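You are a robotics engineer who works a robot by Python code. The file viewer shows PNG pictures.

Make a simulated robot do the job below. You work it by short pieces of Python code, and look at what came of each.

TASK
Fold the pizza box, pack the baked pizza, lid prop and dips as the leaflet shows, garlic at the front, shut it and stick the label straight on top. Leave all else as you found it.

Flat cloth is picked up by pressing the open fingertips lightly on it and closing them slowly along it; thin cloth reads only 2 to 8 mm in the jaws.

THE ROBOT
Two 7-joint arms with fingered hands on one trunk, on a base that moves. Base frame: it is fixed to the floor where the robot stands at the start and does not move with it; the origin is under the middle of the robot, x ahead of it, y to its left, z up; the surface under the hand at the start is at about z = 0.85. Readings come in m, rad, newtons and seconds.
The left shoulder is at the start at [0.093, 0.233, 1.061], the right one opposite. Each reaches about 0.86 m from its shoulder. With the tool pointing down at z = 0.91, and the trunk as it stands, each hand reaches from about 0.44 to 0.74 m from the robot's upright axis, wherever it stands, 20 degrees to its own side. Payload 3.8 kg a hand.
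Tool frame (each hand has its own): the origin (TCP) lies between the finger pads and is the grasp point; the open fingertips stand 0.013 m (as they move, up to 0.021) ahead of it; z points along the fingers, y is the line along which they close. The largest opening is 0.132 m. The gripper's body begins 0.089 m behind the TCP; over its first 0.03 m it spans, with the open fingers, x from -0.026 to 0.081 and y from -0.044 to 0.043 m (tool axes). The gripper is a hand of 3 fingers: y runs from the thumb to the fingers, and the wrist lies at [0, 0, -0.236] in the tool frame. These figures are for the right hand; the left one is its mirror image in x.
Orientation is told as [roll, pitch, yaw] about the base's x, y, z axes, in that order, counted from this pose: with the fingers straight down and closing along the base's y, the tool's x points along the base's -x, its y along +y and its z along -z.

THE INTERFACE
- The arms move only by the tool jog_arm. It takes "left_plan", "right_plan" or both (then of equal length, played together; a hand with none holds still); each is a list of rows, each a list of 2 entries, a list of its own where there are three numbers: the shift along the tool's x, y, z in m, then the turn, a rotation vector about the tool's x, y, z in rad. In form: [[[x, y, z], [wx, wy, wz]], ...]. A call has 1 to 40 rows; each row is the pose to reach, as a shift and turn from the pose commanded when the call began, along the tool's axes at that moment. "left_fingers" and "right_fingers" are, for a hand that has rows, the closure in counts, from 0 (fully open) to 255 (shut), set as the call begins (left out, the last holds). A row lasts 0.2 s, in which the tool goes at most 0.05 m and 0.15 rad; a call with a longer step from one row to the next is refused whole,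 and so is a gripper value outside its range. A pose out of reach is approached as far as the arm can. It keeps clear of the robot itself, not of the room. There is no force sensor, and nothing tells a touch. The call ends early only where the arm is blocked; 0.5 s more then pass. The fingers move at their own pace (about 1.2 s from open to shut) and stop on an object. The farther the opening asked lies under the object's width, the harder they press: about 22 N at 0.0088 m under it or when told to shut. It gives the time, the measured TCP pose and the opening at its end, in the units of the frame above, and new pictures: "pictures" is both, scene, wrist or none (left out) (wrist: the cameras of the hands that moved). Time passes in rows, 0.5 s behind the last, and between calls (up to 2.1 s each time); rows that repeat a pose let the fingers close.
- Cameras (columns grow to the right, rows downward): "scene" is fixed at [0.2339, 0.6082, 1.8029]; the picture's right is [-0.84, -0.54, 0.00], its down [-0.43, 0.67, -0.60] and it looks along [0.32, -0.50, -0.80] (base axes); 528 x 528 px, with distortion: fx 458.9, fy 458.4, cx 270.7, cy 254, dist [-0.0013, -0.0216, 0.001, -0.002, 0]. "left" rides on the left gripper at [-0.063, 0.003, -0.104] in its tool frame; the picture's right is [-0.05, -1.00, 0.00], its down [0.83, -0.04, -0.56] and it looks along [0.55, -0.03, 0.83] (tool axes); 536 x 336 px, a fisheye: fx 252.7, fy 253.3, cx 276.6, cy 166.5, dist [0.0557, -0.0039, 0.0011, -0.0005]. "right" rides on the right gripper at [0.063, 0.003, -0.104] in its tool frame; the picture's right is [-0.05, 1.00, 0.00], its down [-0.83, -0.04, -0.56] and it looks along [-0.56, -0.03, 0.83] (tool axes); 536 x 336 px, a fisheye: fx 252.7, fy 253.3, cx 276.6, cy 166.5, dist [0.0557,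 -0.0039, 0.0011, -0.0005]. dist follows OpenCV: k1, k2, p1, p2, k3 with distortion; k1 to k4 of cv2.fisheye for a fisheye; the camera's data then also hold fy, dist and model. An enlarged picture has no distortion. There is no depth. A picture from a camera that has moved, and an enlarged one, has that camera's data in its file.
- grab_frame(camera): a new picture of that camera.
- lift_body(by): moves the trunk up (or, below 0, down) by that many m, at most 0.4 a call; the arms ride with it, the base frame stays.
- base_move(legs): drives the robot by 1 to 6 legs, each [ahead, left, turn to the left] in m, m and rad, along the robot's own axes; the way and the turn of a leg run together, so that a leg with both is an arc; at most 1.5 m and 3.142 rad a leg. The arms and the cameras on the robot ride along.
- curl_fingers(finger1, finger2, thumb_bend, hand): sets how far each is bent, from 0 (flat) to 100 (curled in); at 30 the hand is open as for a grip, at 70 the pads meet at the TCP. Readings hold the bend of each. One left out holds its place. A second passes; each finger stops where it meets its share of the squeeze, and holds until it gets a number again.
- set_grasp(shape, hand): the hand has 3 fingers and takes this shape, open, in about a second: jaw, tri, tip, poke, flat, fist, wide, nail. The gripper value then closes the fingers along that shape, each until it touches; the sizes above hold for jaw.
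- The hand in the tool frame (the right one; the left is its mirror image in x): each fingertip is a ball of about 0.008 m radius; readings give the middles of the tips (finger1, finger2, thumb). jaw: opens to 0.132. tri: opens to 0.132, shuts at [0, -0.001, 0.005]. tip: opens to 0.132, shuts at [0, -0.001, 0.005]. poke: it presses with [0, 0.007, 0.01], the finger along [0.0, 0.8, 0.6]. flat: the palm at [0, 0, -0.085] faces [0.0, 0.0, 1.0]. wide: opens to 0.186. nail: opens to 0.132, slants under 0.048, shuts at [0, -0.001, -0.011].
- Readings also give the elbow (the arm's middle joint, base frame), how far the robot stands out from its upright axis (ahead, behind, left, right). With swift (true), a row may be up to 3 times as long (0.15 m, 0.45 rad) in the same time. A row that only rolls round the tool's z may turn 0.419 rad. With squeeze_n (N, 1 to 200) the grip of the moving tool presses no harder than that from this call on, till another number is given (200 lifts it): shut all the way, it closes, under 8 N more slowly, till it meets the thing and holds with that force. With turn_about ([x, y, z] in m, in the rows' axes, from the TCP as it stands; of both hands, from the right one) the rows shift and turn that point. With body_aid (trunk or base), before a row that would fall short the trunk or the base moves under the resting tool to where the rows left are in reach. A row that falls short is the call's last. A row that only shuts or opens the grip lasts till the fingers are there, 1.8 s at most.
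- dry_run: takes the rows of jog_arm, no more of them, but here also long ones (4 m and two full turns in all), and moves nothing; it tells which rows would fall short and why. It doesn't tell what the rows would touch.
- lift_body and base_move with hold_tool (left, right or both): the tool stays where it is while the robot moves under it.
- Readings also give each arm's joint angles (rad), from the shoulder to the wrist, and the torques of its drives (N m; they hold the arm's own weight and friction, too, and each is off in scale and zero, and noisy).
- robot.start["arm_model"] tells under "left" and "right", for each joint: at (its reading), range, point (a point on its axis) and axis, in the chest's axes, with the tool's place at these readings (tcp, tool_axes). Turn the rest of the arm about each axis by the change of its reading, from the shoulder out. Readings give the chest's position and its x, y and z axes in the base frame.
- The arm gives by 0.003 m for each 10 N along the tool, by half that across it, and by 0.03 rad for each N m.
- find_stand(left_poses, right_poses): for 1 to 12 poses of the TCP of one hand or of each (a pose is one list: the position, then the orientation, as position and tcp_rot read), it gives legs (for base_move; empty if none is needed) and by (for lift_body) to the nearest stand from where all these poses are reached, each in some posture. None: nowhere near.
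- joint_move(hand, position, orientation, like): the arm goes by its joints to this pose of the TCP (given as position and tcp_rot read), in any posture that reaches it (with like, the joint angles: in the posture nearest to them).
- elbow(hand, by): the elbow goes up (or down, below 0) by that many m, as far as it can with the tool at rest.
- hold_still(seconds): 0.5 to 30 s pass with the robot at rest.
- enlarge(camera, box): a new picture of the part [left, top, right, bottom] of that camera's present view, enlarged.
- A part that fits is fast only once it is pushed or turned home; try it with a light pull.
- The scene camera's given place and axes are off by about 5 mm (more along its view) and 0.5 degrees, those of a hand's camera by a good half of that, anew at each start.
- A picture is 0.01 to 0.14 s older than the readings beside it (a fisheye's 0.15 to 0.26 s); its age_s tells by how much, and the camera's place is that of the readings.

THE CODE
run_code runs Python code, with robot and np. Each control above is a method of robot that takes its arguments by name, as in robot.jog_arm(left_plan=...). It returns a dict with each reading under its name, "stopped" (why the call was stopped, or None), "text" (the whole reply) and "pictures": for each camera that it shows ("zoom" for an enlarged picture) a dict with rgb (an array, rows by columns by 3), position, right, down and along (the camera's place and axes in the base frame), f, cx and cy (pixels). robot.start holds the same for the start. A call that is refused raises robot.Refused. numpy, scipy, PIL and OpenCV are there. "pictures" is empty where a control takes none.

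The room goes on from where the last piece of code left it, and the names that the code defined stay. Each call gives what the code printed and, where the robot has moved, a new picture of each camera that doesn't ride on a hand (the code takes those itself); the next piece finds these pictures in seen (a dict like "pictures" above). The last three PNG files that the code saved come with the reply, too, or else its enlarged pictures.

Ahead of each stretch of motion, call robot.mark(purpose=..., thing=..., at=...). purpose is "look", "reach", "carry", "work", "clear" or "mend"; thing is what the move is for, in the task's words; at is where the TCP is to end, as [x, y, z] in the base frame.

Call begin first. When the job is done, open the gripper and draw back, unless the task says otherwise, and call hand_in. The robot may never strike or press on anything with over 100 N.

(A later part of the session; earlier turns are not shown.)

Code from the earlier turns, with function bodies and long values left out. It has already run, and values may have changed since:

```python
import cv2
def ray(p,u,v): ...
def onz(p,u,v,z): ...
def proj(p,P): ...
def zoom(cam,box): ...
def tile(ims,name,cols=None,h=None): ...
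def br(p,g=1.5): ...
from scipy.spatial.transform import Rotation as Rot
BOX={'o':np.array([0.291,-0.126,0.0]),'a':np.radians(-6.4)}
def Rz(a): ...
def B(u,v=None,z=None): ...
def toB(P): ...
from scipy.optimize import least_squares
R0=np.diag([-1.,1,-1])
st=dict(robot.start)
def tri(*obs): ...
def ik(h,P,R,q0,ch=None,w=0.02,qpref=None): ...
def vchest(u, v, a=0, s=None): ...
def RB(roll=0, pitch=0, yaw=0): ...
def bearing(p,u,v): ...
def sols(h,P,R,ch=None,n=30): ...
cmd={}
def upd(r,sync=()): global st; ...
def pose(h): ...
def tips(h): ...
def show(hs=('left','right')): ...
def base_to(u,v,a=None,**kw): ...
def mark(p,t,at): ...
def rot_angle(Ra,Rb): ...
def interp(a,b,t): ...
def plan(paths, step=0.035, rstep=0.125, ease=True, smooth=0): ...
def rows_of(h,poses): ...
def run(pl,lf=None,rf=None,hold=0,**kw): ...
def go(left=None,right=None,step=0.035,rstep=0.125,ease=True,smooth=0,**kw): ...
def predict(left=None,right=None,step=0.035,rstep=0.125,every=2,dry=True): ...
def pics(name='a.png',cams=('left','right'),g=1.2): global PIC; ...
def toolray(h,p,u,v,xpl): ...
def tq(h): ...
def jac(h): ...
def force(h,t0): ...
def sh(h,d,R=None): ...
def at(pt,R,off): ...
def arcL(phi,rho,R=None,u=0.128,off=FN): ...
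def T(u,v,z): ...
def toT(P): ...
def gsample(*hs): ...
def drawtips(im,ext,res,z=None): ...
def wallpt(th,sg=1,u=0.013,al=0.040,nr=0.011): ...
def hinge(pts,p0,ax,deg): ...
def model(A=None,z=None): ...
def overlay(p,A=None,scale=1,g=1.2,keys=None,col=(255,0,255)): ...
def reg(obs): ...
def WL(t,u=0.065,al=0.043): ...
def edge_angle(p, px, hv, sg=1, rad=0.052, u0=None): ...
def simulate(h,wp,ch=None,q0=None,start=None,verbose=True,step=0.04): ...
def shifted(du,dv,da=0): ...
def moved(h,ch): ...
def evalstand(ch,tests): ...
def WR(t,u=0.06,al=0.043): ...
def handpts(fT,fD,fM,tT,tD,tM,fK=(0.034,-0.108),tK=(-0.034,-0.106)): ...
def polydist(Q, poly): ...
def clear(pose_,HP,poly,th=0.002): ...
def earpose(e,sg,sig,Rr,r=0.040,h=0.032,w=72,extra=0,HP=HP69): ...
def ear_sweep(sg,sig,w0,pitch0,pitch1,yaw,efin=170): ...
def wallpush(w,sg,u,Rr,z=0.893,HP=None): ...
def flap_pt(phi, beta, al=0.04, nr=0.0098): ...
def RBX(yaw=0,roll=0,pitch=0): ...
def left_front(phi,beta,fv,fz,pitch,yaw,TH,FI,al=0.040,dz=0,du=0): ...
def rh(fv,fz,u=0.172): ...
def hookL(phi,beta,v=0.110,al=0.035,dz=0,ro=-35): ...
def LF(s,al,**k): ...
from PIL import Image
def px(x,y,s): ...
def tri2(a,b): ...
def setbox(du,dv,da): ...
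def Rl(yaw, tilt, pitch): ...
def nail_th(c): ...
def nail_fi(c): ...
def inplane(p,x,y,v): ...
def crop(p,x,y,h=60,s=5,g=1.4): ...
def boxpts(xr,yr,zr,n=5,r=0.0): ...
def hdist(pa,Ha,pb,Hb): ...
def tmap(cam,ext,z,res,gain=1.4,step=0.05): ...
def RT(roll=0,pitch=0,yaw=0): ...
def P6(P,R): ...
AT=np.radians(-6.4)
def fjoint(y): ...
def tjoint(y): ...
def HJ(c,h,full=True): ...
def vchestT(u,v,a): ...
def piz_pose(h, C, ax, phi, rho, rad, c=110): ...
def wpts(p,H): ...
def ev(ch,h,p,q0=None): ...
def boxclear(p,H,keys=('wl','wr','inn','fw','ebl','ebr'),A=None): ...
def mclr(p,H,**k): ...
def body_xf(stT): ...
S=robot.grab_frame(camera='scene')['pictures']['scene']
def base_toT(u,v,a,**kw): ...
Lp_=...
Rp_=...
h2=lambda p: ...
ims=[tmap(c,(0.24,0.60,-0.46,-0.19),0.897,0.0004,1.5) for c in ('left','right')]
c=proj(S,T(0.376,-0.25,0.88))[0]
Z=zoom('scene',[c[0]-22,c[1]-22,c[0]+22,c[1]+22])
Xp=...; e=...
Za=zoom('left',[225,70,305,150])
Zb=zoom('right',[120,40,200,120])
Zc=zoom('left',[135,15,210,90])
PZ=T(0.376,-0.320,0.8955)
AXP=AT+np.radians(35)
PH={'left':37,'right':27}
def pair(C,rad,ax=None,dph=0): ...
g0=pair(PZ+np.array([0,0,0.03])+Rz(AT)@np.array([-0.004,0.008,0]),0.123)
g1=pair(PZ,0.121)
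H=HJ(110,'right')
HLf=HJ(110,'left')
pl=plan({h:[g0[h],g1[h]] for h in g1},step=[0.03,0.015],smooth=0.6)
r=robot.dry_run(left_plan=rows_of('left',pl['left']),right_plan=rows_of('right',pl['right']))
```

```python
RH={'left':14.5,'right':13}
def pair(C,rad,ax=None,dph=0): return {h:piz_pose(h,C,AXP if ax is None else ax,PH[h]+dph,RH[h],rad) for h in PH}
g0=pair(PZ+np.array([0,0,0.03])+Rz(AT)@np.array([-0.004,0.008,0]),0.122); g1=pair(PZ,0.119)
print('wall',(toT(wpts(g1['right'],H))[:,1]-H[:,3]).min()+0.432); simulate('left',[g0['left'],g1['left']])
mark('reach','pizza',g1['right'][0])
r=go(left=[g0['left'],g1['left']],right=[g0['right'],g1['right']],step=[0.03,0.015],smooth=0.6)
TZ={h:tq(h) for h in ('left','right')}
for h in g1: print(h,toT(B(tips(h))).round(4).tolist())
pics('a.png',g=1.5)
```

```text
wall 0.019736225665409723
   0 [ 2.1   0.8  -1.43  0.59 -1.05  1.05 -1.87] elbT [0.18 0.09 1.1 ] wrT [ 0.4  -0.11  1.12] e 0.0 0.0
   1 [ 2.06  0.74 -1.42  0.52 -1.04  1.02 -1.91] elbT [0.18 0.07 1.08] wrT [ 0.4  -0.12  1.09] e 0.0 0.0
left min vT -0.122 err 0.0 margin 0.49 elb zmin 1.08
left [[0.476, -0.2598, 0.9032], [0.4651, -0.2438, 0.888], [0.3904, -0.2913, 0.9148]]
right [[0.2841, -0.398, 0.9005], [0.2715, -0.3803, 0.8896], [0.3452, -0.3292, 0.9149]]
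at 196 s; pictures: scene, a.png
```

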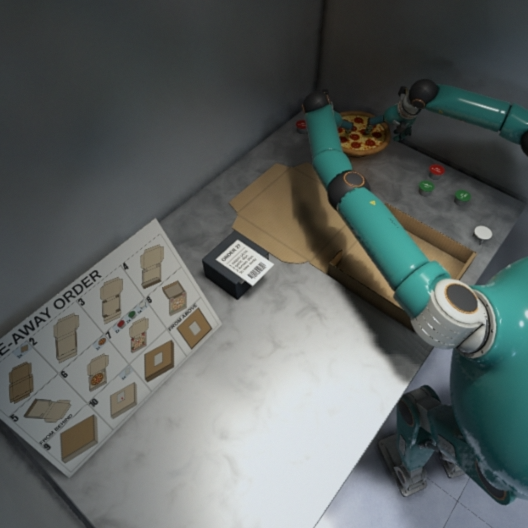

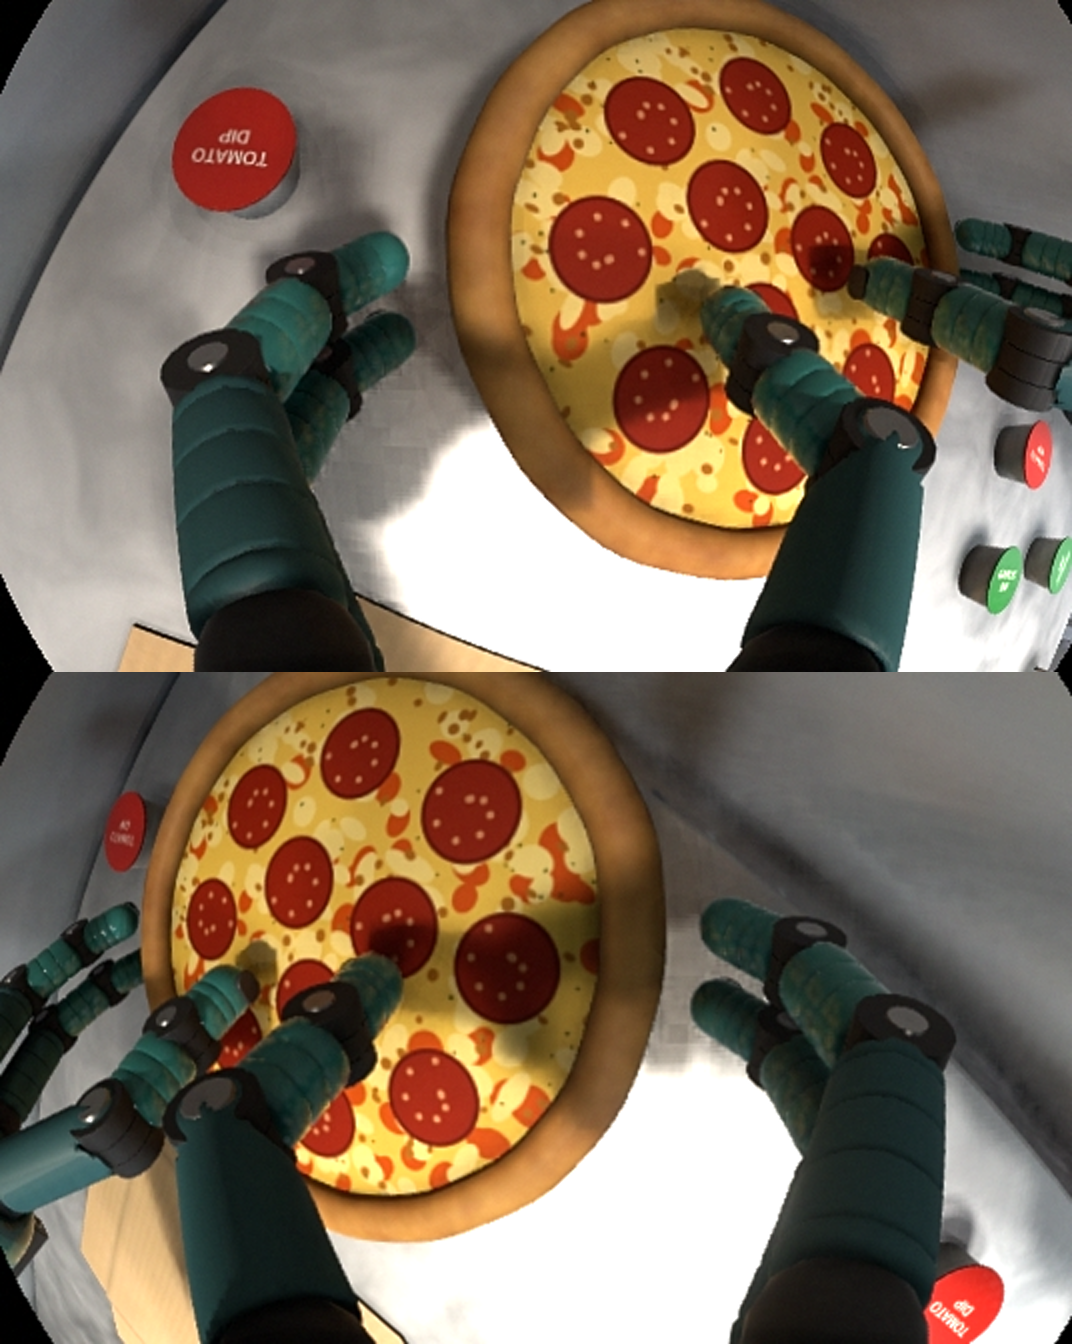

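```python
Lq={'A':(755,95),'B':(649,120),'C':(848,160),'D':(727,205),'E':(600,249),'F':(822,248)}; Rq={'A':(360,81),'B':(257,134),'C':(471,139),'D':(299,209),'E':(212,247),'F':(393,254)}
for k_ in Lq:
    Xp,e=tri((PIC['left'],*h2(Lq[k_])),(PIC['right'],*h2(Rq[k_]))); print(k_,toT(Xp).round(4),round(e[0],4))
Xp,e=tri((PIC['left'],*h2((235,149))),(PIC['right'],*h2((126,160)))); print('dip',toT(Xp).round(4),e)
def sil(p,C):
    # outer outline of the crust by colour, searched along rays from the projected centre
    im=cv2.GaussianBlur(p['rgb'].astype(float),(0,0),0.7); m=((im[...,0]-im[...,2])/(im[...,0]+8)>0.42)
    out=[]
    for a in np.radians(np.arange(0,360,6)):
        rr=np.linspace(0.09,0.115,101); uv=proj(p,C+np.outer(rr,[np.cos(a),np.sin(a),0]))
        if uv.min()<2 or uv[:,0].max()>533 or uv[:,1].max()>333: continue
        s=m[uv[:,1].round().astype(int),uv[:,0].round().astype(int)]; g=im[uv[:,1].round().astype(int),uv[:,0].round().astype(int)]
        if not s[:15].all() or s[-10:].any() or (g[:,1]>g[:,0]*1.15).any(): continue
        out.append(uv[np.argmin(s)])
    return np.array(out)
SP={h:sil(PIC[h],PZ) for h in PIC}; print({h:len(v) for h,v in SP.items()})
def res(x,r0=0.0095):
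    a=np.radians(np.arange(0,360,0.5)); ring=np.array(x[:3])+(x[3]-r0)*np.stack([np.cos(a),np.sin(a),0*a],1); o=[]
    for h in SP:
        d=ray(PIC[h],SP[h][:,0],SP[h][:,1]); w=ring-np.array(PIC[h]['position'])
        o.append(np.linalg.norm(np.cross(d[:,None],w[None]),axis=2).min(1)-r0)
    return np.concatenate(o)
for r0 in (0.008,0.0095):
    s=least_squares(lambda x:res(x,r0),[*PZ,0.1015],loss='soft_l1',f_scale=0.001); print(r0,toT(s.x[:3]).round(4),s.x[3].round(4),np.std(s.fun).round(4))
for h,o in (('left','right'),('right','left')): print(h,(proj(PIC[h],B(tips(o)))*2+.5).round(0).tolist(),(proj(PIC[h],B(tips(h)))*2+.5).round(0).tolist())
```

```text
A [ 0.4049 -0.3728  0.8951] 0.0006
B [ 0.4329 -0.337   0.8954] 0.0006
C [ 0.36   -0.3781  0.8948] 0.0006
D [ 0.3987 -0.3275  0.8953] 0.0005
E [ 0.4276 -0.292   0.8956] 0.0005
F [ 0.3597 -0.3373  0.8952] 0.0006
dip [ 0.5419 -0.2694  0.8733] [0.0006044124624193683, 0.0006044124624193318]
{'left': 35, 'right': 31}
0.008 [ 0.3758 -0.321   0.8958] 0.1011 0.0007
0.0095 [ 0.3758 -0.321   0.895 ] 0.1011 0.0007
left [[974.0, 229.0], [963.0, 281.0], [886.0, 280.0]] [[379.0, 251.0], [390.0, 335.0], [742.0, 310.0]]
right [[118.0, 246.0], [147.0, 290.0], [225.0, 317.0]] [[739.0, 250.0], [728.0, 333.0], [376.0, 313.0]]
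at 196 s; pictures: none, as the robot has not moved
```

```python
PZ=T(0.3758,-0.3208,0.8965)
g2=pair(PZ,0.109); g3=pair(PZ,0.100)
mark('work','pizza',g3['right'][0])
r=run({h:[g2[h],interp(g2[h],g3[h],0.5),g3[h]] for h in g3})
show(); print(force('left',TZ['left']),force('right',TZ['right']))
for h in g1: print(h,toT(B(tips(h))).round(4).tolist(),np.linalg.norm((B(tips(h))-PZ)[:2,:2],axis=1).round(4))
pics('a.png',g=1.5)
```

```text
left tcp [ 0.5241 -0.2839  0.9086] err mm [ 2.   1.9 -0.9] rot [ 0.003 -0.001  0.004] w 0.0797 elb [0.28 0.07 1.09] q [ 2.07  0.77 -1.43  0.63 -1.08  0.98 -1.82]
   tips [[0.5727, -0.2727, 0.9019], [0.5616, -0.2575, 0.8886], [0.4848, -0.3063, 0.9149]] tool [[-0.0114, 0.0488, 0.005], [0.0117, 0.0485, 0.0044], [0.0, -0.0455, 0.0035]] bend [45.0, 45.0, 47.0]
right tcp [ 0.4292 -0.3557  0.9117] err mm [-1.8 -1.3  1.7] rot [ 0.001  0.007 -0.003] w 0.0802 elb [ 0.02 -0.31  1.11] q [ 2.24  0.34 -1.51  0.56 -1.63  1.18 -0.48]
   tips [[0.4017, -0.3965, 0.9035], [0.3893, -0.3798, 0.8923], [0.4644, -0.3263, 0.9181]] tool [[0.0117, 0.0483, 0.0046], [-0.0119, 0.0488, 0.0051], [-0.0002, -0.0462, 0.0029]] bend [45.0, 45.0, 47.0]
[3.2 3.8 1.1] [-7.6 -3.2  1.7]
left [[0.4678, -0.2674, 0.9019], [0.4568, -0.252, 0.8886], [0.3795, -0.3001, 0.9149]] [0.1064 0.1062]
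right [[0.2956, -0.3896, 0.9035], [0.2834, -0.3728, 0.8923], [0.359, -0.32, 0.9181]] [0.1056 0.106 ]
at 197 s; pictures: scene, a.png
```

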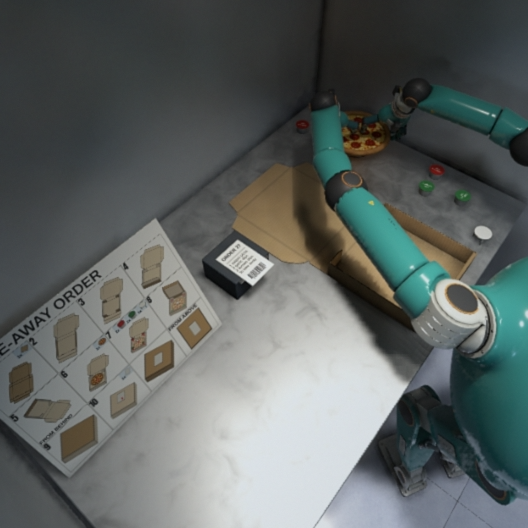

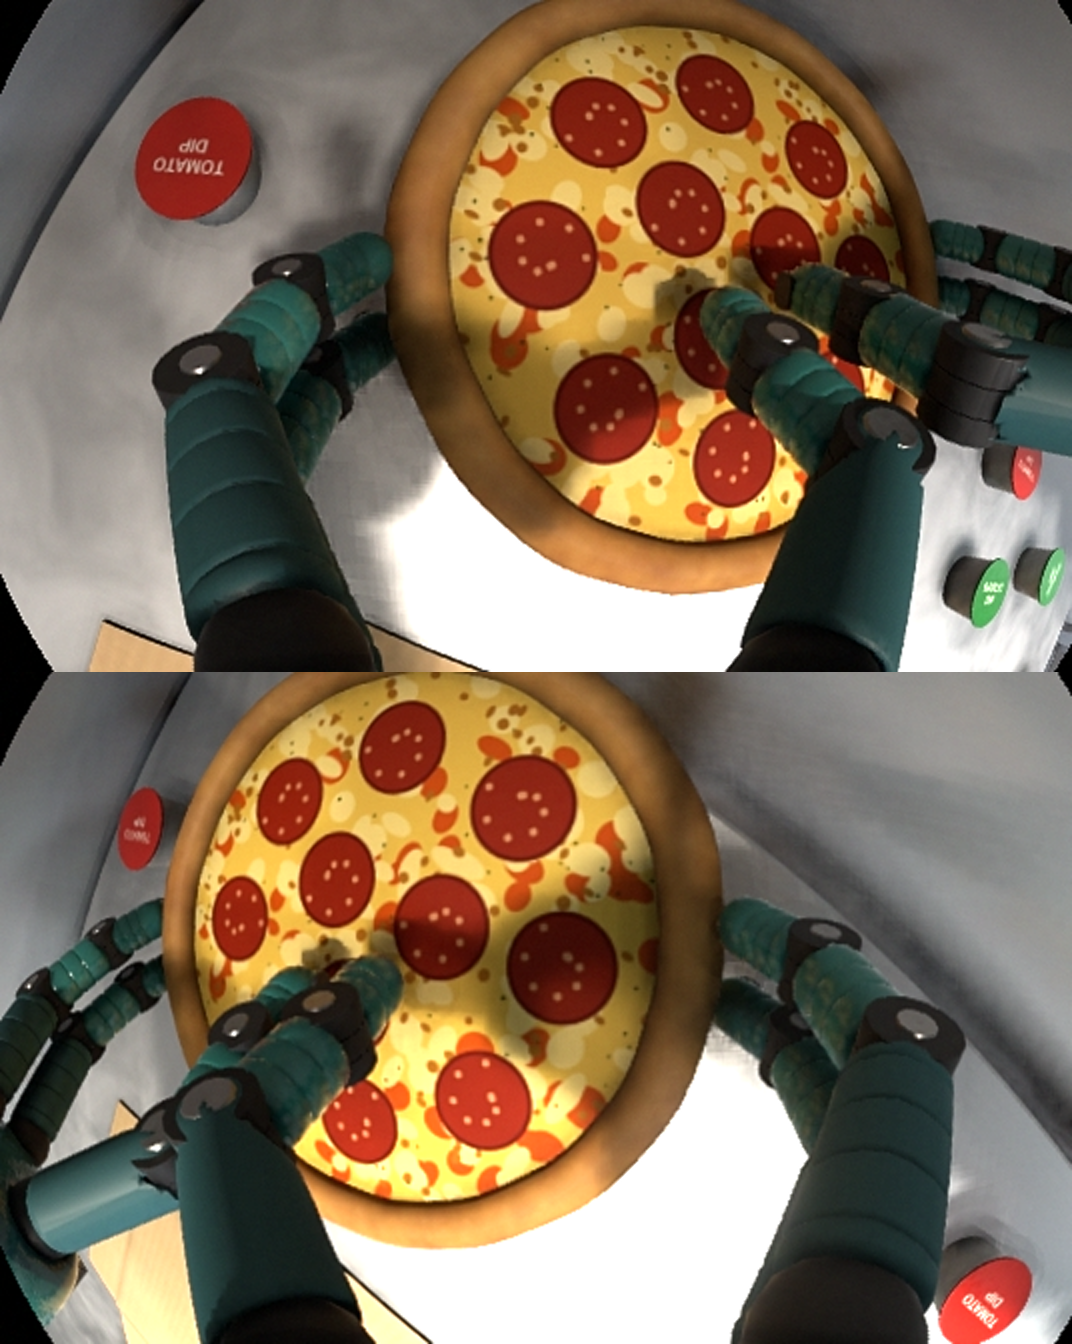

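```python
RAD=0.098
g4=pair(PZ,RAD); up=Rz(AT)@np.array([-0.004,0.004,0.016]); g5=pair(PZ+up,RAD)
mark('carry','pizza',g5['right'][0])
r=run({h:[g4[h]]+[interp(g4[h],g5[h],t) for t in (0.25,0.65,1)] for h in g5})
show(); print(force('left',TZ['left']),force('right',TZ['right']))
pics('a.png',g=1.5)
def pizfit(C0):
    global SP
    SP={h:sil(PIC[h],C0) for h in PIC}
    def rs(x,r0=0.009):
        a=np.radians(np.arange(0,360,0.5)); Rr_=Rot.from_rotvec([x[3],x[4],0]).as_matrix(); ring=np.array(x[:3])+(0.1011-r0)*np.stack([np.cos(a),np.sin(a),0*a],1)@Rr_.T; o=[]
        for h in SP:
            d=ray(PIC[h],SP[h][:,0],SP[h][:,1]); w=ring-np.array(PIC[h]['position'])
            o.append(np.linalg.norm(np.cross(d[:,None],w[None]),axis=2).min(1)-r0)
        return np.concatenate(o)
    s=least_squares(rs,[*C0,0,0],loss='soft_l1',f_scale=0.001); print('pizza T',toT(s.x[:3]).round(4),'tilt deg',np.degrees(s.x[3:]).round(1),np.std(s.fun).round(4),len(s.fun)); return s.x
xp=pizfit(PZ+up)
```

```text
left tcp [ 0.5206 -0.2778  0.9239] err mm [ 4.2  5.2 -1.6] rot [ 0.005 -0.002  0.012] w 0.0781 elb [0.28 0.09 1.09] q [ 2.09  0.81 -1.44  0.7  -1.1   0.98 -1.77]
   tips [[0.5682, -0.2665, 0.9181], [0.5569, -0.252, 0.904], [0.4815, -0.3005, 0.9301]] tool [[-0.0116, 0.0476, 0.0044], [0.0115, 0.0471, 0.0048], [0.0, -0.0455, 0.0035]] bend [46.0, 46.0, 46.0]
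right tcp [ 0.4253 -0.3537  0.9261] err mm [-3.4 -4.5  0.1] rot [ 0.004  0.01  -0.006] w 0.0773 elb [ 0.03 -0.31  1.11] q [ 2.26  0.35 -1.51  0.59 -1.63  1.21 -0.47]
   tips [[0.3988, -0.3937, 0.9184], [0.3874, -0.3758, 0.9074], [0.462, -0.3246, 0.9322]] tool [[0.012, 0.0469, 0.0045], [-0.0119, 0.0459, 0.0051], [0.0005, -0.0471, 0.0037]] bend [47.0, 47.0, 47.0]
[ 8.5  7.  -0.5] [-13.7  -7.1   0.2]
pizza T [ 0.374  -0.3159  0.9103] tilt deg [0.6 0.2] 0.0008 60
at 198 s; pictures: scene, a.png
```

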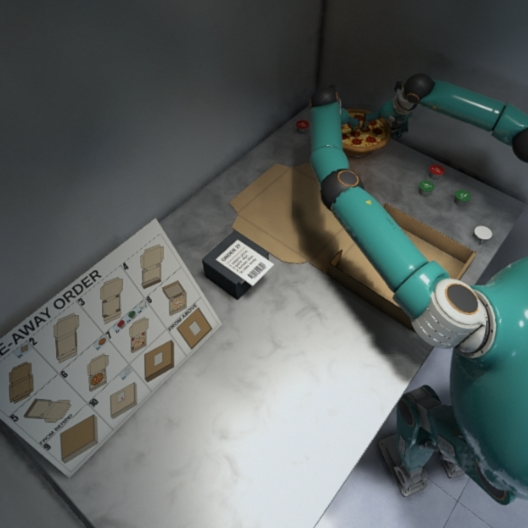

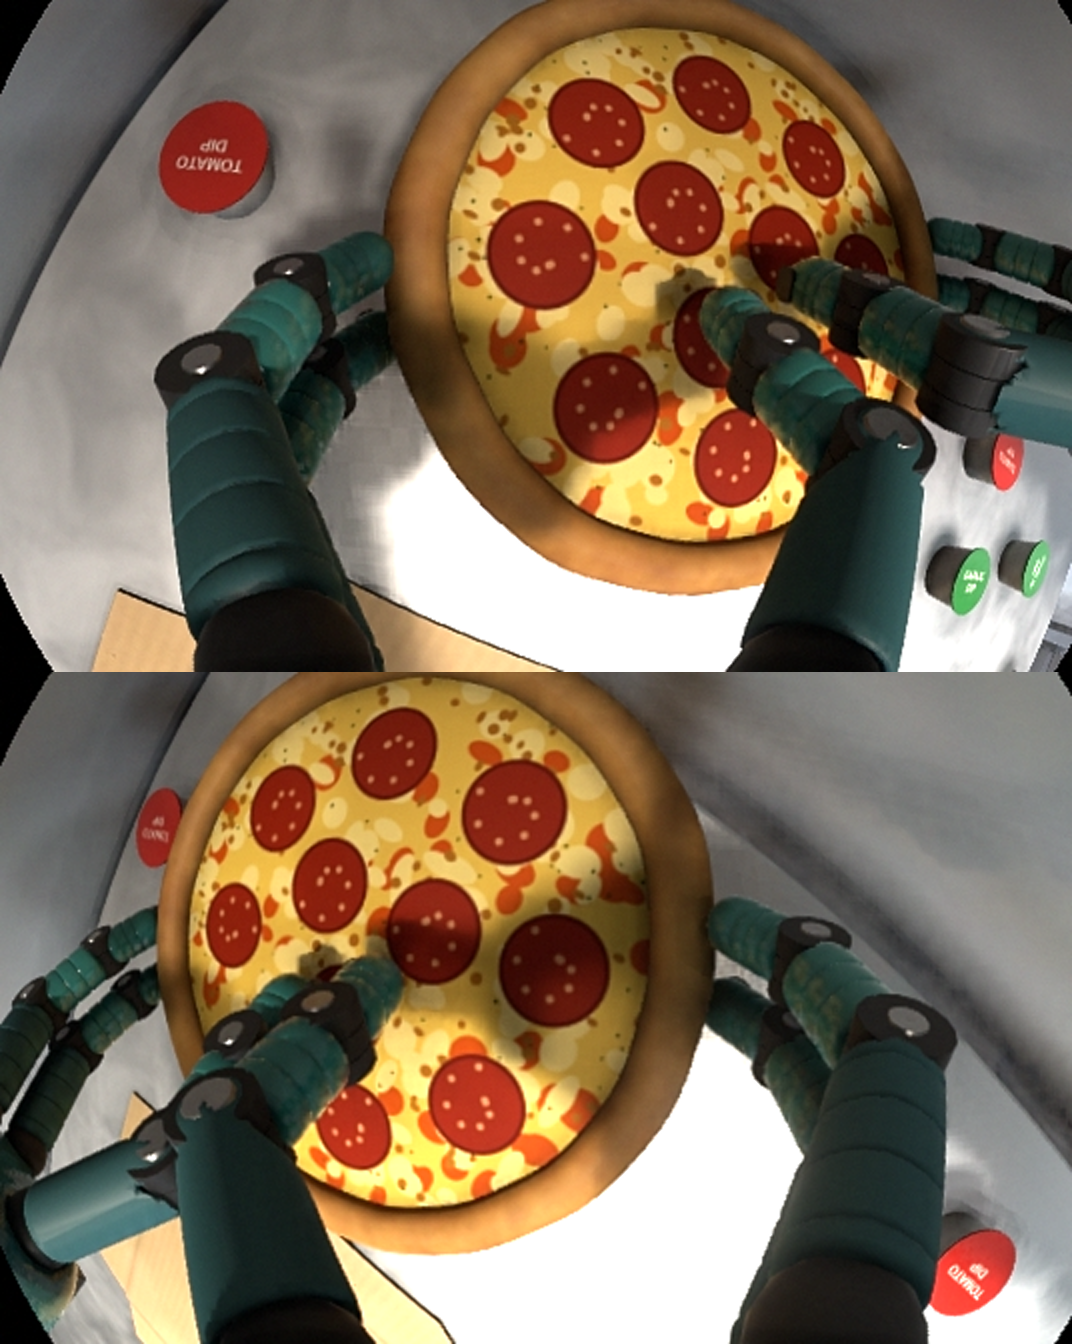

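```python
def Rg(yaw,tilt):
    # table-frame yaw (deg) of the finger side from +v; tilt about the jaw axis (wrist towards the hand's yawed +u side for tilt>0)
    return Rz(BOX['a']+np.radians(yaw))@Rot.from_euler('y',np.radians(tilt)).as_matrix()@R0
def pizclr(p,H,C=(0.133,0)):
    Q=toB(wpts(p,H)); r_=np.hypot(Q[:,0]-C[0],Q[:,1]-C[1]); return float(np.min(np.hypot(np.maximum(r_-0.092,0),Q[:,2]-0.862)-0.0095-H[:,3]))
Ho=HJ(172,'right',False); Mb=model(None,0.8515)
def dipclr(cu,cv,yaw,tilt,H=Ho,zg=0.871):
    p=at((cu,cv,zg),Rg(yaw,tilt),(0,-0.0014,0.0045))
    return min(min(clear(p,H,Mb[k_],0.0015) for k_ in ('wl','wr','inn','ebl','ebr')),pizclr(p,H))
for nm,cu,cv in (('FL',0.133-0.086,0.086),('FR',0.133-0.086,-0.086)):
    print(nm)
    for tilt in (-30,-20,-10,0,10,20,30):
        v=[(round(dipclr(cu,cv,y,tilt),4),y) for y in range(-180,180,5)]
        v.sort(reverse=True); print(tilt,v[:6])
```

```text
FL
-30 [(0.002, 140), (0.0016, 135), (-0.0008, 145), (-0.0013, 130), (-0.0032, 150), (-0.004, 125)]
-20 [(0.0001, 145), (0.0001, 140), (-0.0025, 150), (-0.0027, 135), (-0.0044, -75), (-0.0046, -80)]
-10 [(-0.0018, 145), (-0.0029, 150), (-0.0045, 140), (-0.0051, 155), (-0.006, -75), (-0.0062, -80)]
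0 [(-0.0056, 150), (-0.0065, 120), (-0.0065, -45), (-0.0066, 145), (-0.0066, 115), (-0.0067, 90)]
10 [(-0.0022, -45), (-0.0028, -50), (-0.0044, 125), (-0.0044, -40), (-0.0051, 130), (-0.0056, -55)]
20 [(0.0012, -50), (0.001, -45), (-0.0011, -40), (-0.002, -55), (-0.0029, -35), (-0.0047, -30)]
30 [(0.0039, -45), (0.002, -50), (0.0015, -40), (-0.0006, -35), (-0.0008, -55), (-0.0025, -30)]
FR
-30 [(0.0039, -135), (0.002, -130), (0.0015, -140), (-0.0006, -145), (-0.0008, -125), (-0.0025, -150)]
-20 [(0.0012, -130), (0.001, -135), (-0.0011, -140), (-0.002, -125), (-0.0029, -145), (-0.0047, -150)]
-10 [(-0.0022, -135), (-0.0028, -130), (-0.0044, 55), (-0.0044, -140), (-0.0051, 50), (-0.0056, -125)]
0 [(-0.0056, 30), (-0.0065, 60), (-0.0065, -135), (-0.0066, 65), (-0.0066, 35), (-0.0067, 90)]
10 [(-0.0018, 35), (-0.0029, 30), (-0.0045, 40), (-0.0051, 25), (-0.006, -105), (-0.0062, -100)]
20 [(0.0001, 40), (0.0001, 35), (-0.0025, 30), (-0.0027, 45), (-0.0044, -105), (-0.0046, -100)]
30 [(0.002, 40), (0.0016, 45), (-0.0008, 35), (-0.0013, 50), (-0.0032, 30), (-0.004, 55)]
at 198 s; pictures: none, as the robot has not moved
```

```python
CB=B(0.140,-0.003,0.853+0.016)
pp=pair(CB,0.102,BOX['a']+np.radians(45),-5)
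for h in pp: print(h,boxclear(pair(CB,0.110,BOX['a']+np.radians(45),-5)[h],HJ(110,h)))
for stand in ((-0.57,0.15,-0.45),(-0.56,0.17,-0.45),(-0.58,0.13,-0.38)):
    ch=vchestT(*stand); l=ev(ch,'left',pp['left'],np.array(st['left_joint angles'])); r_=ev(ch,'right',pp['right'],np.array(st['right_joint angles']))
    pr_=ev(ch,'right',(T(-0.085,-0.22,0.875),RT(yaw=100)),r_['q'])
    print(stand,l['q'].round(2),round(l['m'],2),r_['q'].round(2),round(r_['m'],2),round(r_['ev'],2),'prop',pr_['q'].round(2),round(pr_['ev'],3))
up2=Rz(AT)@np.array([-0.022,0.022,0.052]); g6=pair(PZ+up2,RAD)
for h in g6: simulate(h,[g6[h]])
```

```text
left {'wl': 0.001, 'wr': 0.141, 'inn': 0.109, 'fw': 0.118, 'ebl': 0.028, 'ebr': 0.132}
right {'wl': 0.119, 'wr': 0.028, 'inn': 0.007, 'fw': 0.016, 'ebl': 0.157, 'ebr': 0.147}
(-0.57, 0.15, -0.45) [ 2.04  1.43 -1.54  1.8  -1.39  0.79 -1.19] 0.72 [ 2.28  0.58 -1.53  1.54 -1.75  1.28  0.25] 0.69 -0.23 prop [ 2.15  0.92 -1.48  1.39 -1.36  1.52  0.3 ] -0.33
(-0.56, 0.17, -0.45) [ 2.05  1.38 -1.54  1.81 -1.44  0.79 -1.11] 0.71 [ 2.26  0.65 -1.53  1.61 -1.76  1.28  0.25] 0.7 -0.23 prop [ 2.14  0.98 -1.48  1.41 -1.36  1.52  0.27] -0.322
(-0.58, 0.13, -0.38) [ 2.06  1.35 -1.54  1.71 -1.32  0.8  -1.3 ] 0.8 [ 2.27  0.61 -1.54  1.56 -1.76  1.3   0.3 ] 0.69 -0.24 prop [ 2.15  0.99 -1.49  1.45 -1.35  1.51  0.37] -0.349
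   0 [ 2.15  0.94 -1.46  0.93 -1.12  0.98 -1.64] elbT [0.19 0.13 1.12] wrT [ 0.36 -0.11  1.14] e 0.0 0.0
left min vT -0.121 err 0.0 margin 0.8 elb zmin 1.11
   0 [ 2.33  0.44 -1.51  0.79 -1.63  1.26 -0.35] elbT [-0.09 -0.32  1.14] wrT [ 0.2  -0.27  1.17] e 0.0 0.0
right min vT -0.321 err 0.0 margin 0.64 elb zmin 1.13
at 198 s; pictures: none, as the robot has not moved
```

```python
mark('carry','pizza',g6['right'][0])
r=go(left=[g6['left']],right=[g6['right']],step=0.016,squeeze_n=14)
print(force('left',TZ['left']),force('right',TZ['right']))
r=upd(robot.curl_fingers(finger1=52,finger2=52,hand='left'))
r=upd(robot.curl_fingers(finger1=52,finger2=52,hand='right'))
show(); print(force('left',TZ['left']),force('right',TZ['right']))
pics('a.png',g=1.5); xp=pizfit(PZ+up2)
```

```text
[9.1 9.5 1.2] [-14.4  -8.   -0.2]
left tcp [ 0.5031 -0.2605  0.9608] err mm [ 4.8  4.7 -0.7] rot [ 0.006 -0.004  0.012] w 0.0823 elb [0.29 0.12 1.12] q [ 2.14  0.94 -1.46  0.92 -1.13  0.99 -1.64]
   tips [[0.553, -0.2495, 0.9546], [0.539, -0.2344, 0.9393], [0.4624, -0.2846, 0.9668]] tool [[-0.0126, 0.0496, 0.0053], [0.0129, 0.0472, 0.0059], [-0.0001, -0.0475, 0.0042]] bend [45.0, 46.0, 47.0]
right tcp [ 0.4053 -0.3359  0.9617] err mm [-5.2 -4.5 -0.3] rot [ 0.004  0.01  -0.005] w 0.0765 elb [ 0.01 -0.34  1.14] q [ 2.33  0.44 -1.51  0.78 -1.63  1.27 -0.36]
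   tips [[0.3807, -0.374, 0.9537], [0.3685, -0.3564, 0.9432], [0.4419, -0.3067, 0.9678]] tool [[0.0114, 0.0443, 0.0051], [-0.0124, 0.044, 0.005], [0.0005, -0.0471, 0.0037]] bend [48.0, 48.0, 47.0]
[7.7 8.9 0.7] [-14.1  -7.3   0.5]
pizza T [ 0.3585 -0.2984  0.9487] tilt deg [3.9 2.2] 0.0008 62
at 201 s; pictures: scene, a.png
```

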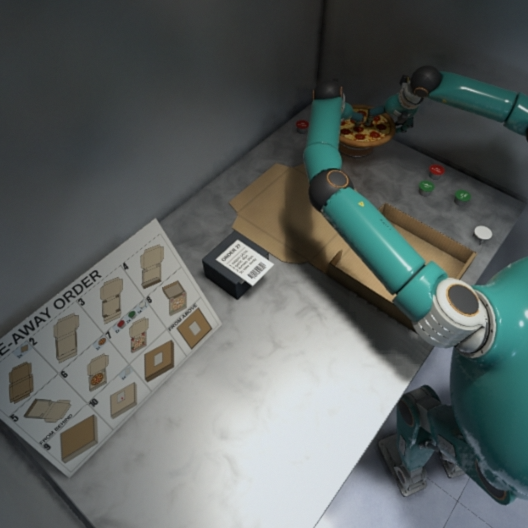

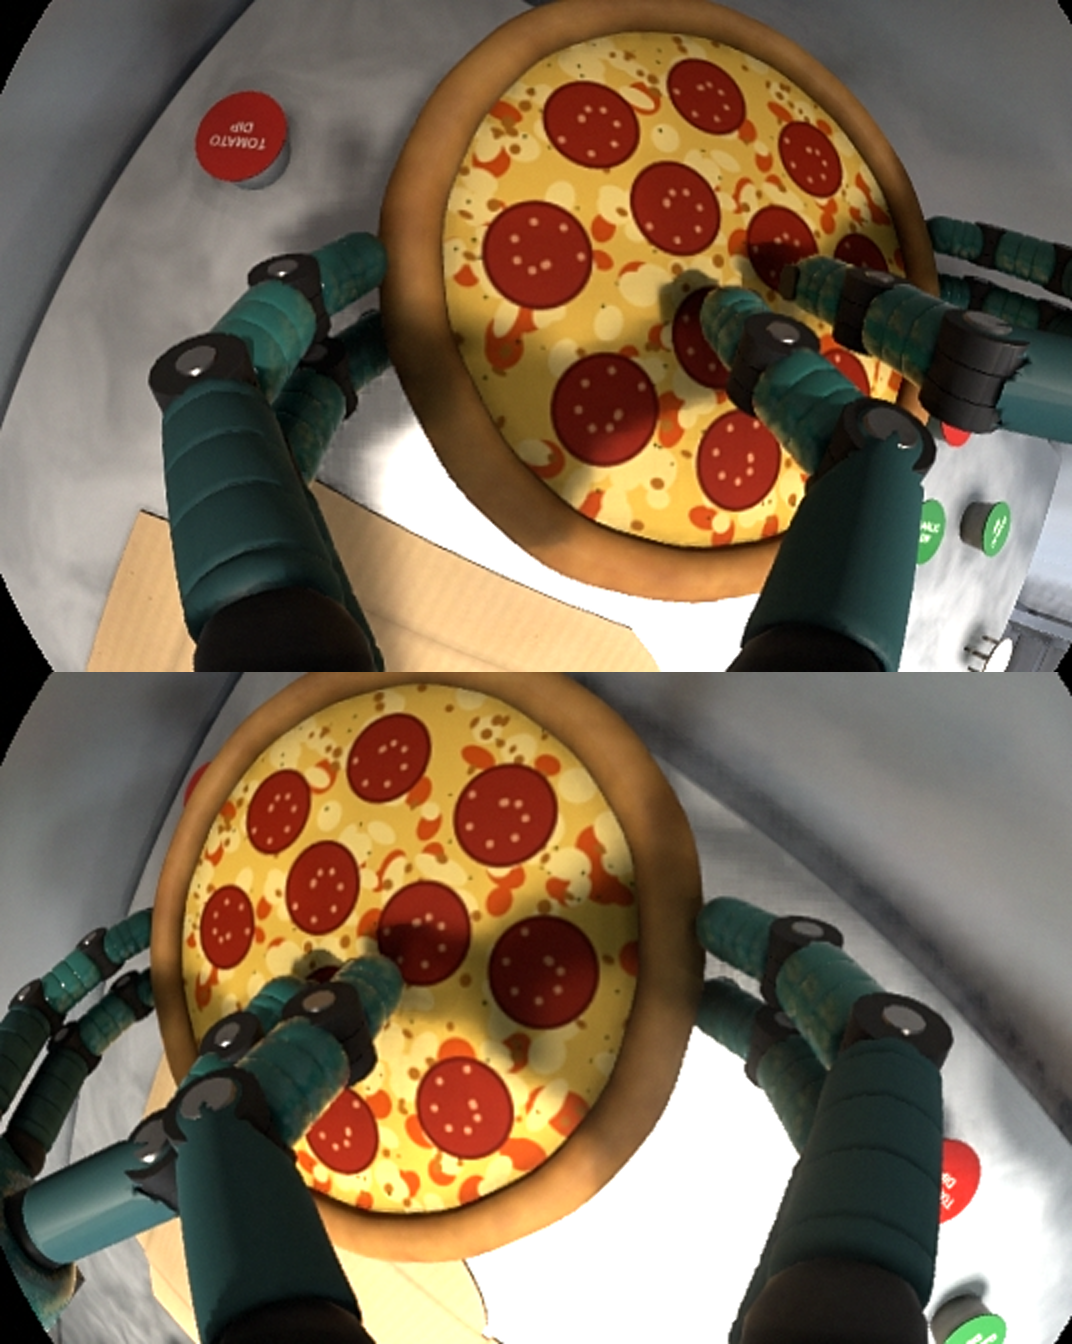

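```python
x0,y0,h0=st['robot x, y, heading']; cmd_old=dict(cmd)
mark('carry','pizza',pp['right'][0])
r=base_toT(-0.565,0.16,-0.45)
x1,y1,h1=st['robot x, y, heading']; Rn=Rz(h1-h0); mv=lambda P:Rn@(P-np.array([x0,y0,0]))+np.array([x1,y1,0])
for h in cmd: print(h,'measured - old command',((pose(h)[0]-mv(cmd_old[h][0]))*1000).round(1))
show(); print((force('left',TZ['left'])),force('right',TZ['right']))
pics('a.png',g=1.1); Cn=mv(xp[:3]); print(toT(Cn).round(4)); xp=pizfit(Cn)
```

```text
base [-0.461  0.143  0.   ] -0.438
baseT [-0.562  0.158  0.   ] -0.447
left measured - old command [ 2.4  8.2 -1.2]
right measured - old command [-6.7 -2.1  1. ]
left tcp [ 0.3051 -0.0528  0.9603] err mm [0. 0. 0.] rot [0. 0. 0.] w 0.0828 elb [0.04 0.3  1.12] q [ 2.14  0.94 -1.46  0.92 -1.13  0.99 -1.64]
   tips [[0.3531, -0.0353, 0.9541], [0.3372, -0.0222, 0.9388], [0.2679, -0.0821, 0.9664]] tool [[-0.0126, 0.0496, 0.0053], [0.0129, 0.0472, 0.0059], [-0.0001, -0.0475, 0.0042]] bend [44.0, 46.0, 47.0]
right tcp [ 0.219  -0.1414  0.963 ] err mm [0. 0. 0.] rot [0. 0. 0.] w 0.0764 elb [-0.17 -0.19  1.14] q [ 2.33  0.44 -1.51  0.78 -1.63  1.27 -0.36]
   tips [[0.1996, -0.1824, 0.9552], [0.1852, -0.1667, 0.9447], [0.2515, -0.1076, 0.969]] tool [[0.0114, 0.0443, 0.0051], [-0.0124, 0.044, 0.005], [0.0005, -0.0471, 0.0037]] bend [48.0, 48.0, 47.0]
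[6.3 9.3 0.6] [-13.1  -9.1   0.7]
[ 0.1712 -0.097   0.9487]
pizza T [ 0.1664 -0.0929  0.9494] tilt deg [ 3.5 -0.4] 0.0014 43
at 204 s; pictures: scene, a.png
```

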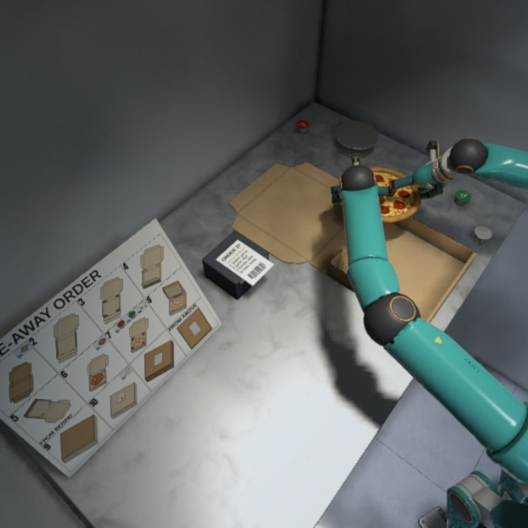

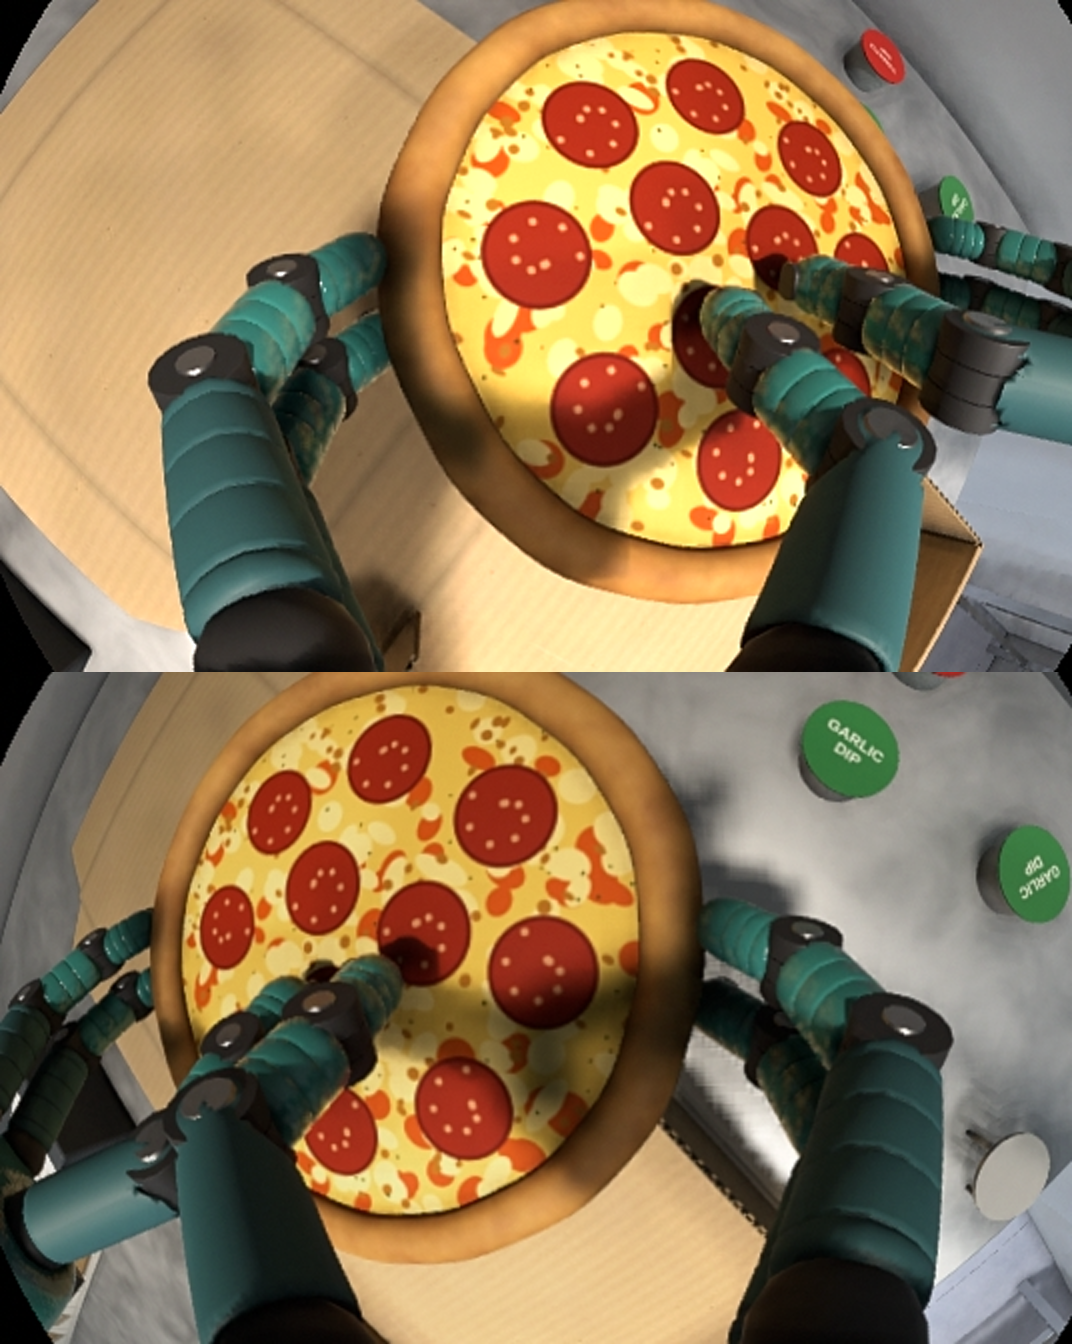

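```python
for h in cmd: cmd[h]=(mv(cmd_old[h][0]),Rn@cmd_old[h][1])
AXN=AXP+(h1-h0); CN=mv(PZ+up2); print(np.degrees(AXN-BOX['a']),toB(CN))
mid=np.mean([B(tips(h))[:2].mean(0) for h in cmd],0); off=mid-CN; print(off.round(4))
AXB=BOX['a']+np.radians(43)
def pairpath(C0,a0,C1,a1,step,rad=None):
    n=int(np.ceil(np.linalg.norm(C1-C0)/step))+2; w=np.ones(n); w[0]=w[-1]=0.35; w[1]=w[-2]=0.75; t=np.cumsum(w)/w.sum()
    ps=[pair(C0+(C1-C0)*k_,rad or RAD,a0+(a1-a0)*k_) for k_ in t]; return {h:[p[h] for p in ps] for h in ('left','right')}
C1=B(0.139,-0.002,0.936)-off*[1,1,0]
pl=pairpath(CN,AXN,C1,AXB,0.028)
# stay high until over the tray
for h in pl: pl[h]=[(P+np.array([0,0,(CN[2]-C1[2])*( (i+1)/len(pl[h]))*(1 if i<len(pl[h])-2 else (0.5 if i==len(pl[h])-2 else 0))]),R) for i,(P,R) in enumerate(pl[h])]
print([round(float(P[2]),3) for P,R in pl['right']])
mark('carry','pizza',pl['right'][-1][0])
r=run(pl)
show(); print((force('left',TZ['left'])),force('right',TZ['right']))
pics('a.png',g=1.1); xp=pizfit(C1); print(toB(xp[:3]).round(4))
```

```text
43.136000690857685 [ 0.27011278 -0.10610437  0.9485    ]
[-0.0008  0.0046 -0.0003]
[0.963, 0.963, 0.962, 0.962, 0.962, 0.961, 0.956, 0.949]
left tcp [0.1758 0.0465 0.947 ] err mm [ 1.7  8.2 -2. ] rot [ 0.005 -0.002  0.013] w 0.0838 elb [0.   0.46 1.14] q [ 2.18  1.47 -1.55  1.83 -1.35  0.81 -1.2 ]
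   tips [[0.225, 0.065, 0.9405], [0.2092, 0.0776, 0.9263], [0.1386, 0.0173, 0.9531]] tool [[-0.0126, 0.0512, 0.0051], [0.012, 0.0484, 0.0052], [-0.0001, -0.0475, 0.0042]] bend [44.0, 46.0, 47.0]
right tcp [ 0.0898 -0.038   0.9493] err mm [-5.8  0.8 -0.2] rot [-0.003  0.011 -0.002] w 0.0765 elb [-0.2  -0.23  1.18] q [ 2.41  0.62 -1.52  1.59 -1.71  1.38  0.28]
   tips [[0.0705, -0.0791, 0.9415], [0.0561, -0.0633, 0.931], [0.1223, -0.0042, 0.9553]] tool [[0.0114, 0.0443, 0.0051], [-0.0124, 0.044, 0.005], [0.0005, -0.0471, 0.0037]] bend [48.0, 48.0, 47.0]
[ 2.6 16.8  8.4] [-11.3 -11.    1.3]
pizza T [0.0393 0.0085 0.9376] tilt deg [6.1 4.2] 0.0023 30
[ 1.418e-01 -7.000e-04  9.376e-01]
at 206 s; pictures: scene, a.png
```

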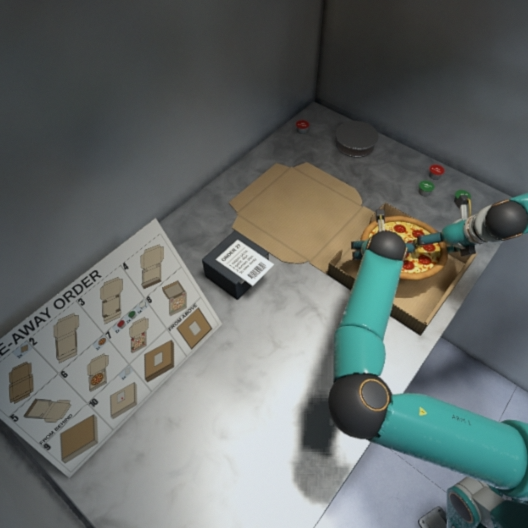

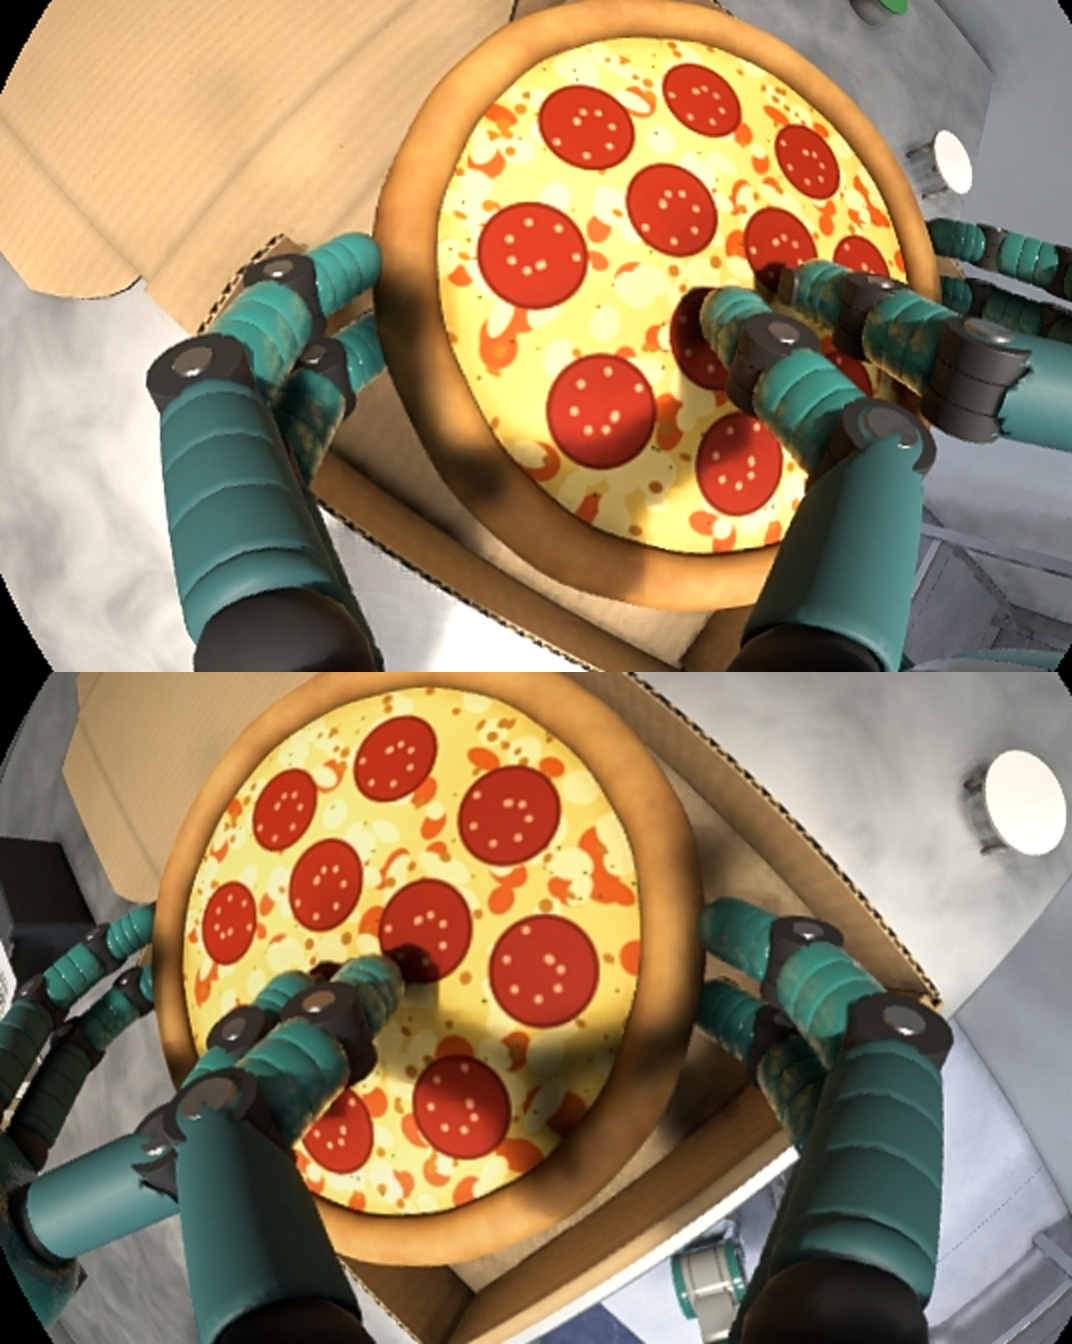

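```python
tile([overlay(PIC[h],None,2,1.1,keys=('wl','wr','inn','ebl','ebr','bw','ll')) for h in ('left','right')],'a.png',cols=1)
for dv in (0,-0.004):
  for h in cmd:
    P,R=pose(h); print(dv,h,boxclear((P+Rz(BOX['a'])@np.array([0,dv,-0.0638]),R),HJ(95 if h=='left' else 114,h)))
```

```text
0 left {'wl': 0.001, 'wr': 0.136, 'inn': 0.098, 'fw': 0.107, 'ebl': 0.031, 'ebr': 0.129}
0 right {'wl': 0.108, 'wr': 0.038, 'inn': 0.006, 'fw': 0.015, 'ebl': 0.152, 'ebr': 0.148}
-0.004 left {'wl': 0.005, 'wr': 0.132, 'inn': 0.098, 'fw': 0.107, 'ebl': 0.031, 'ebr': 0.126}
-0.004 right {'wl': 0.112, 'wr': 0.034, 'inn': 0.006, 'fw': 0.015, 'ebl': 0.154, 'ebr': 0.147}
at 206 s; pictures: a.png
```

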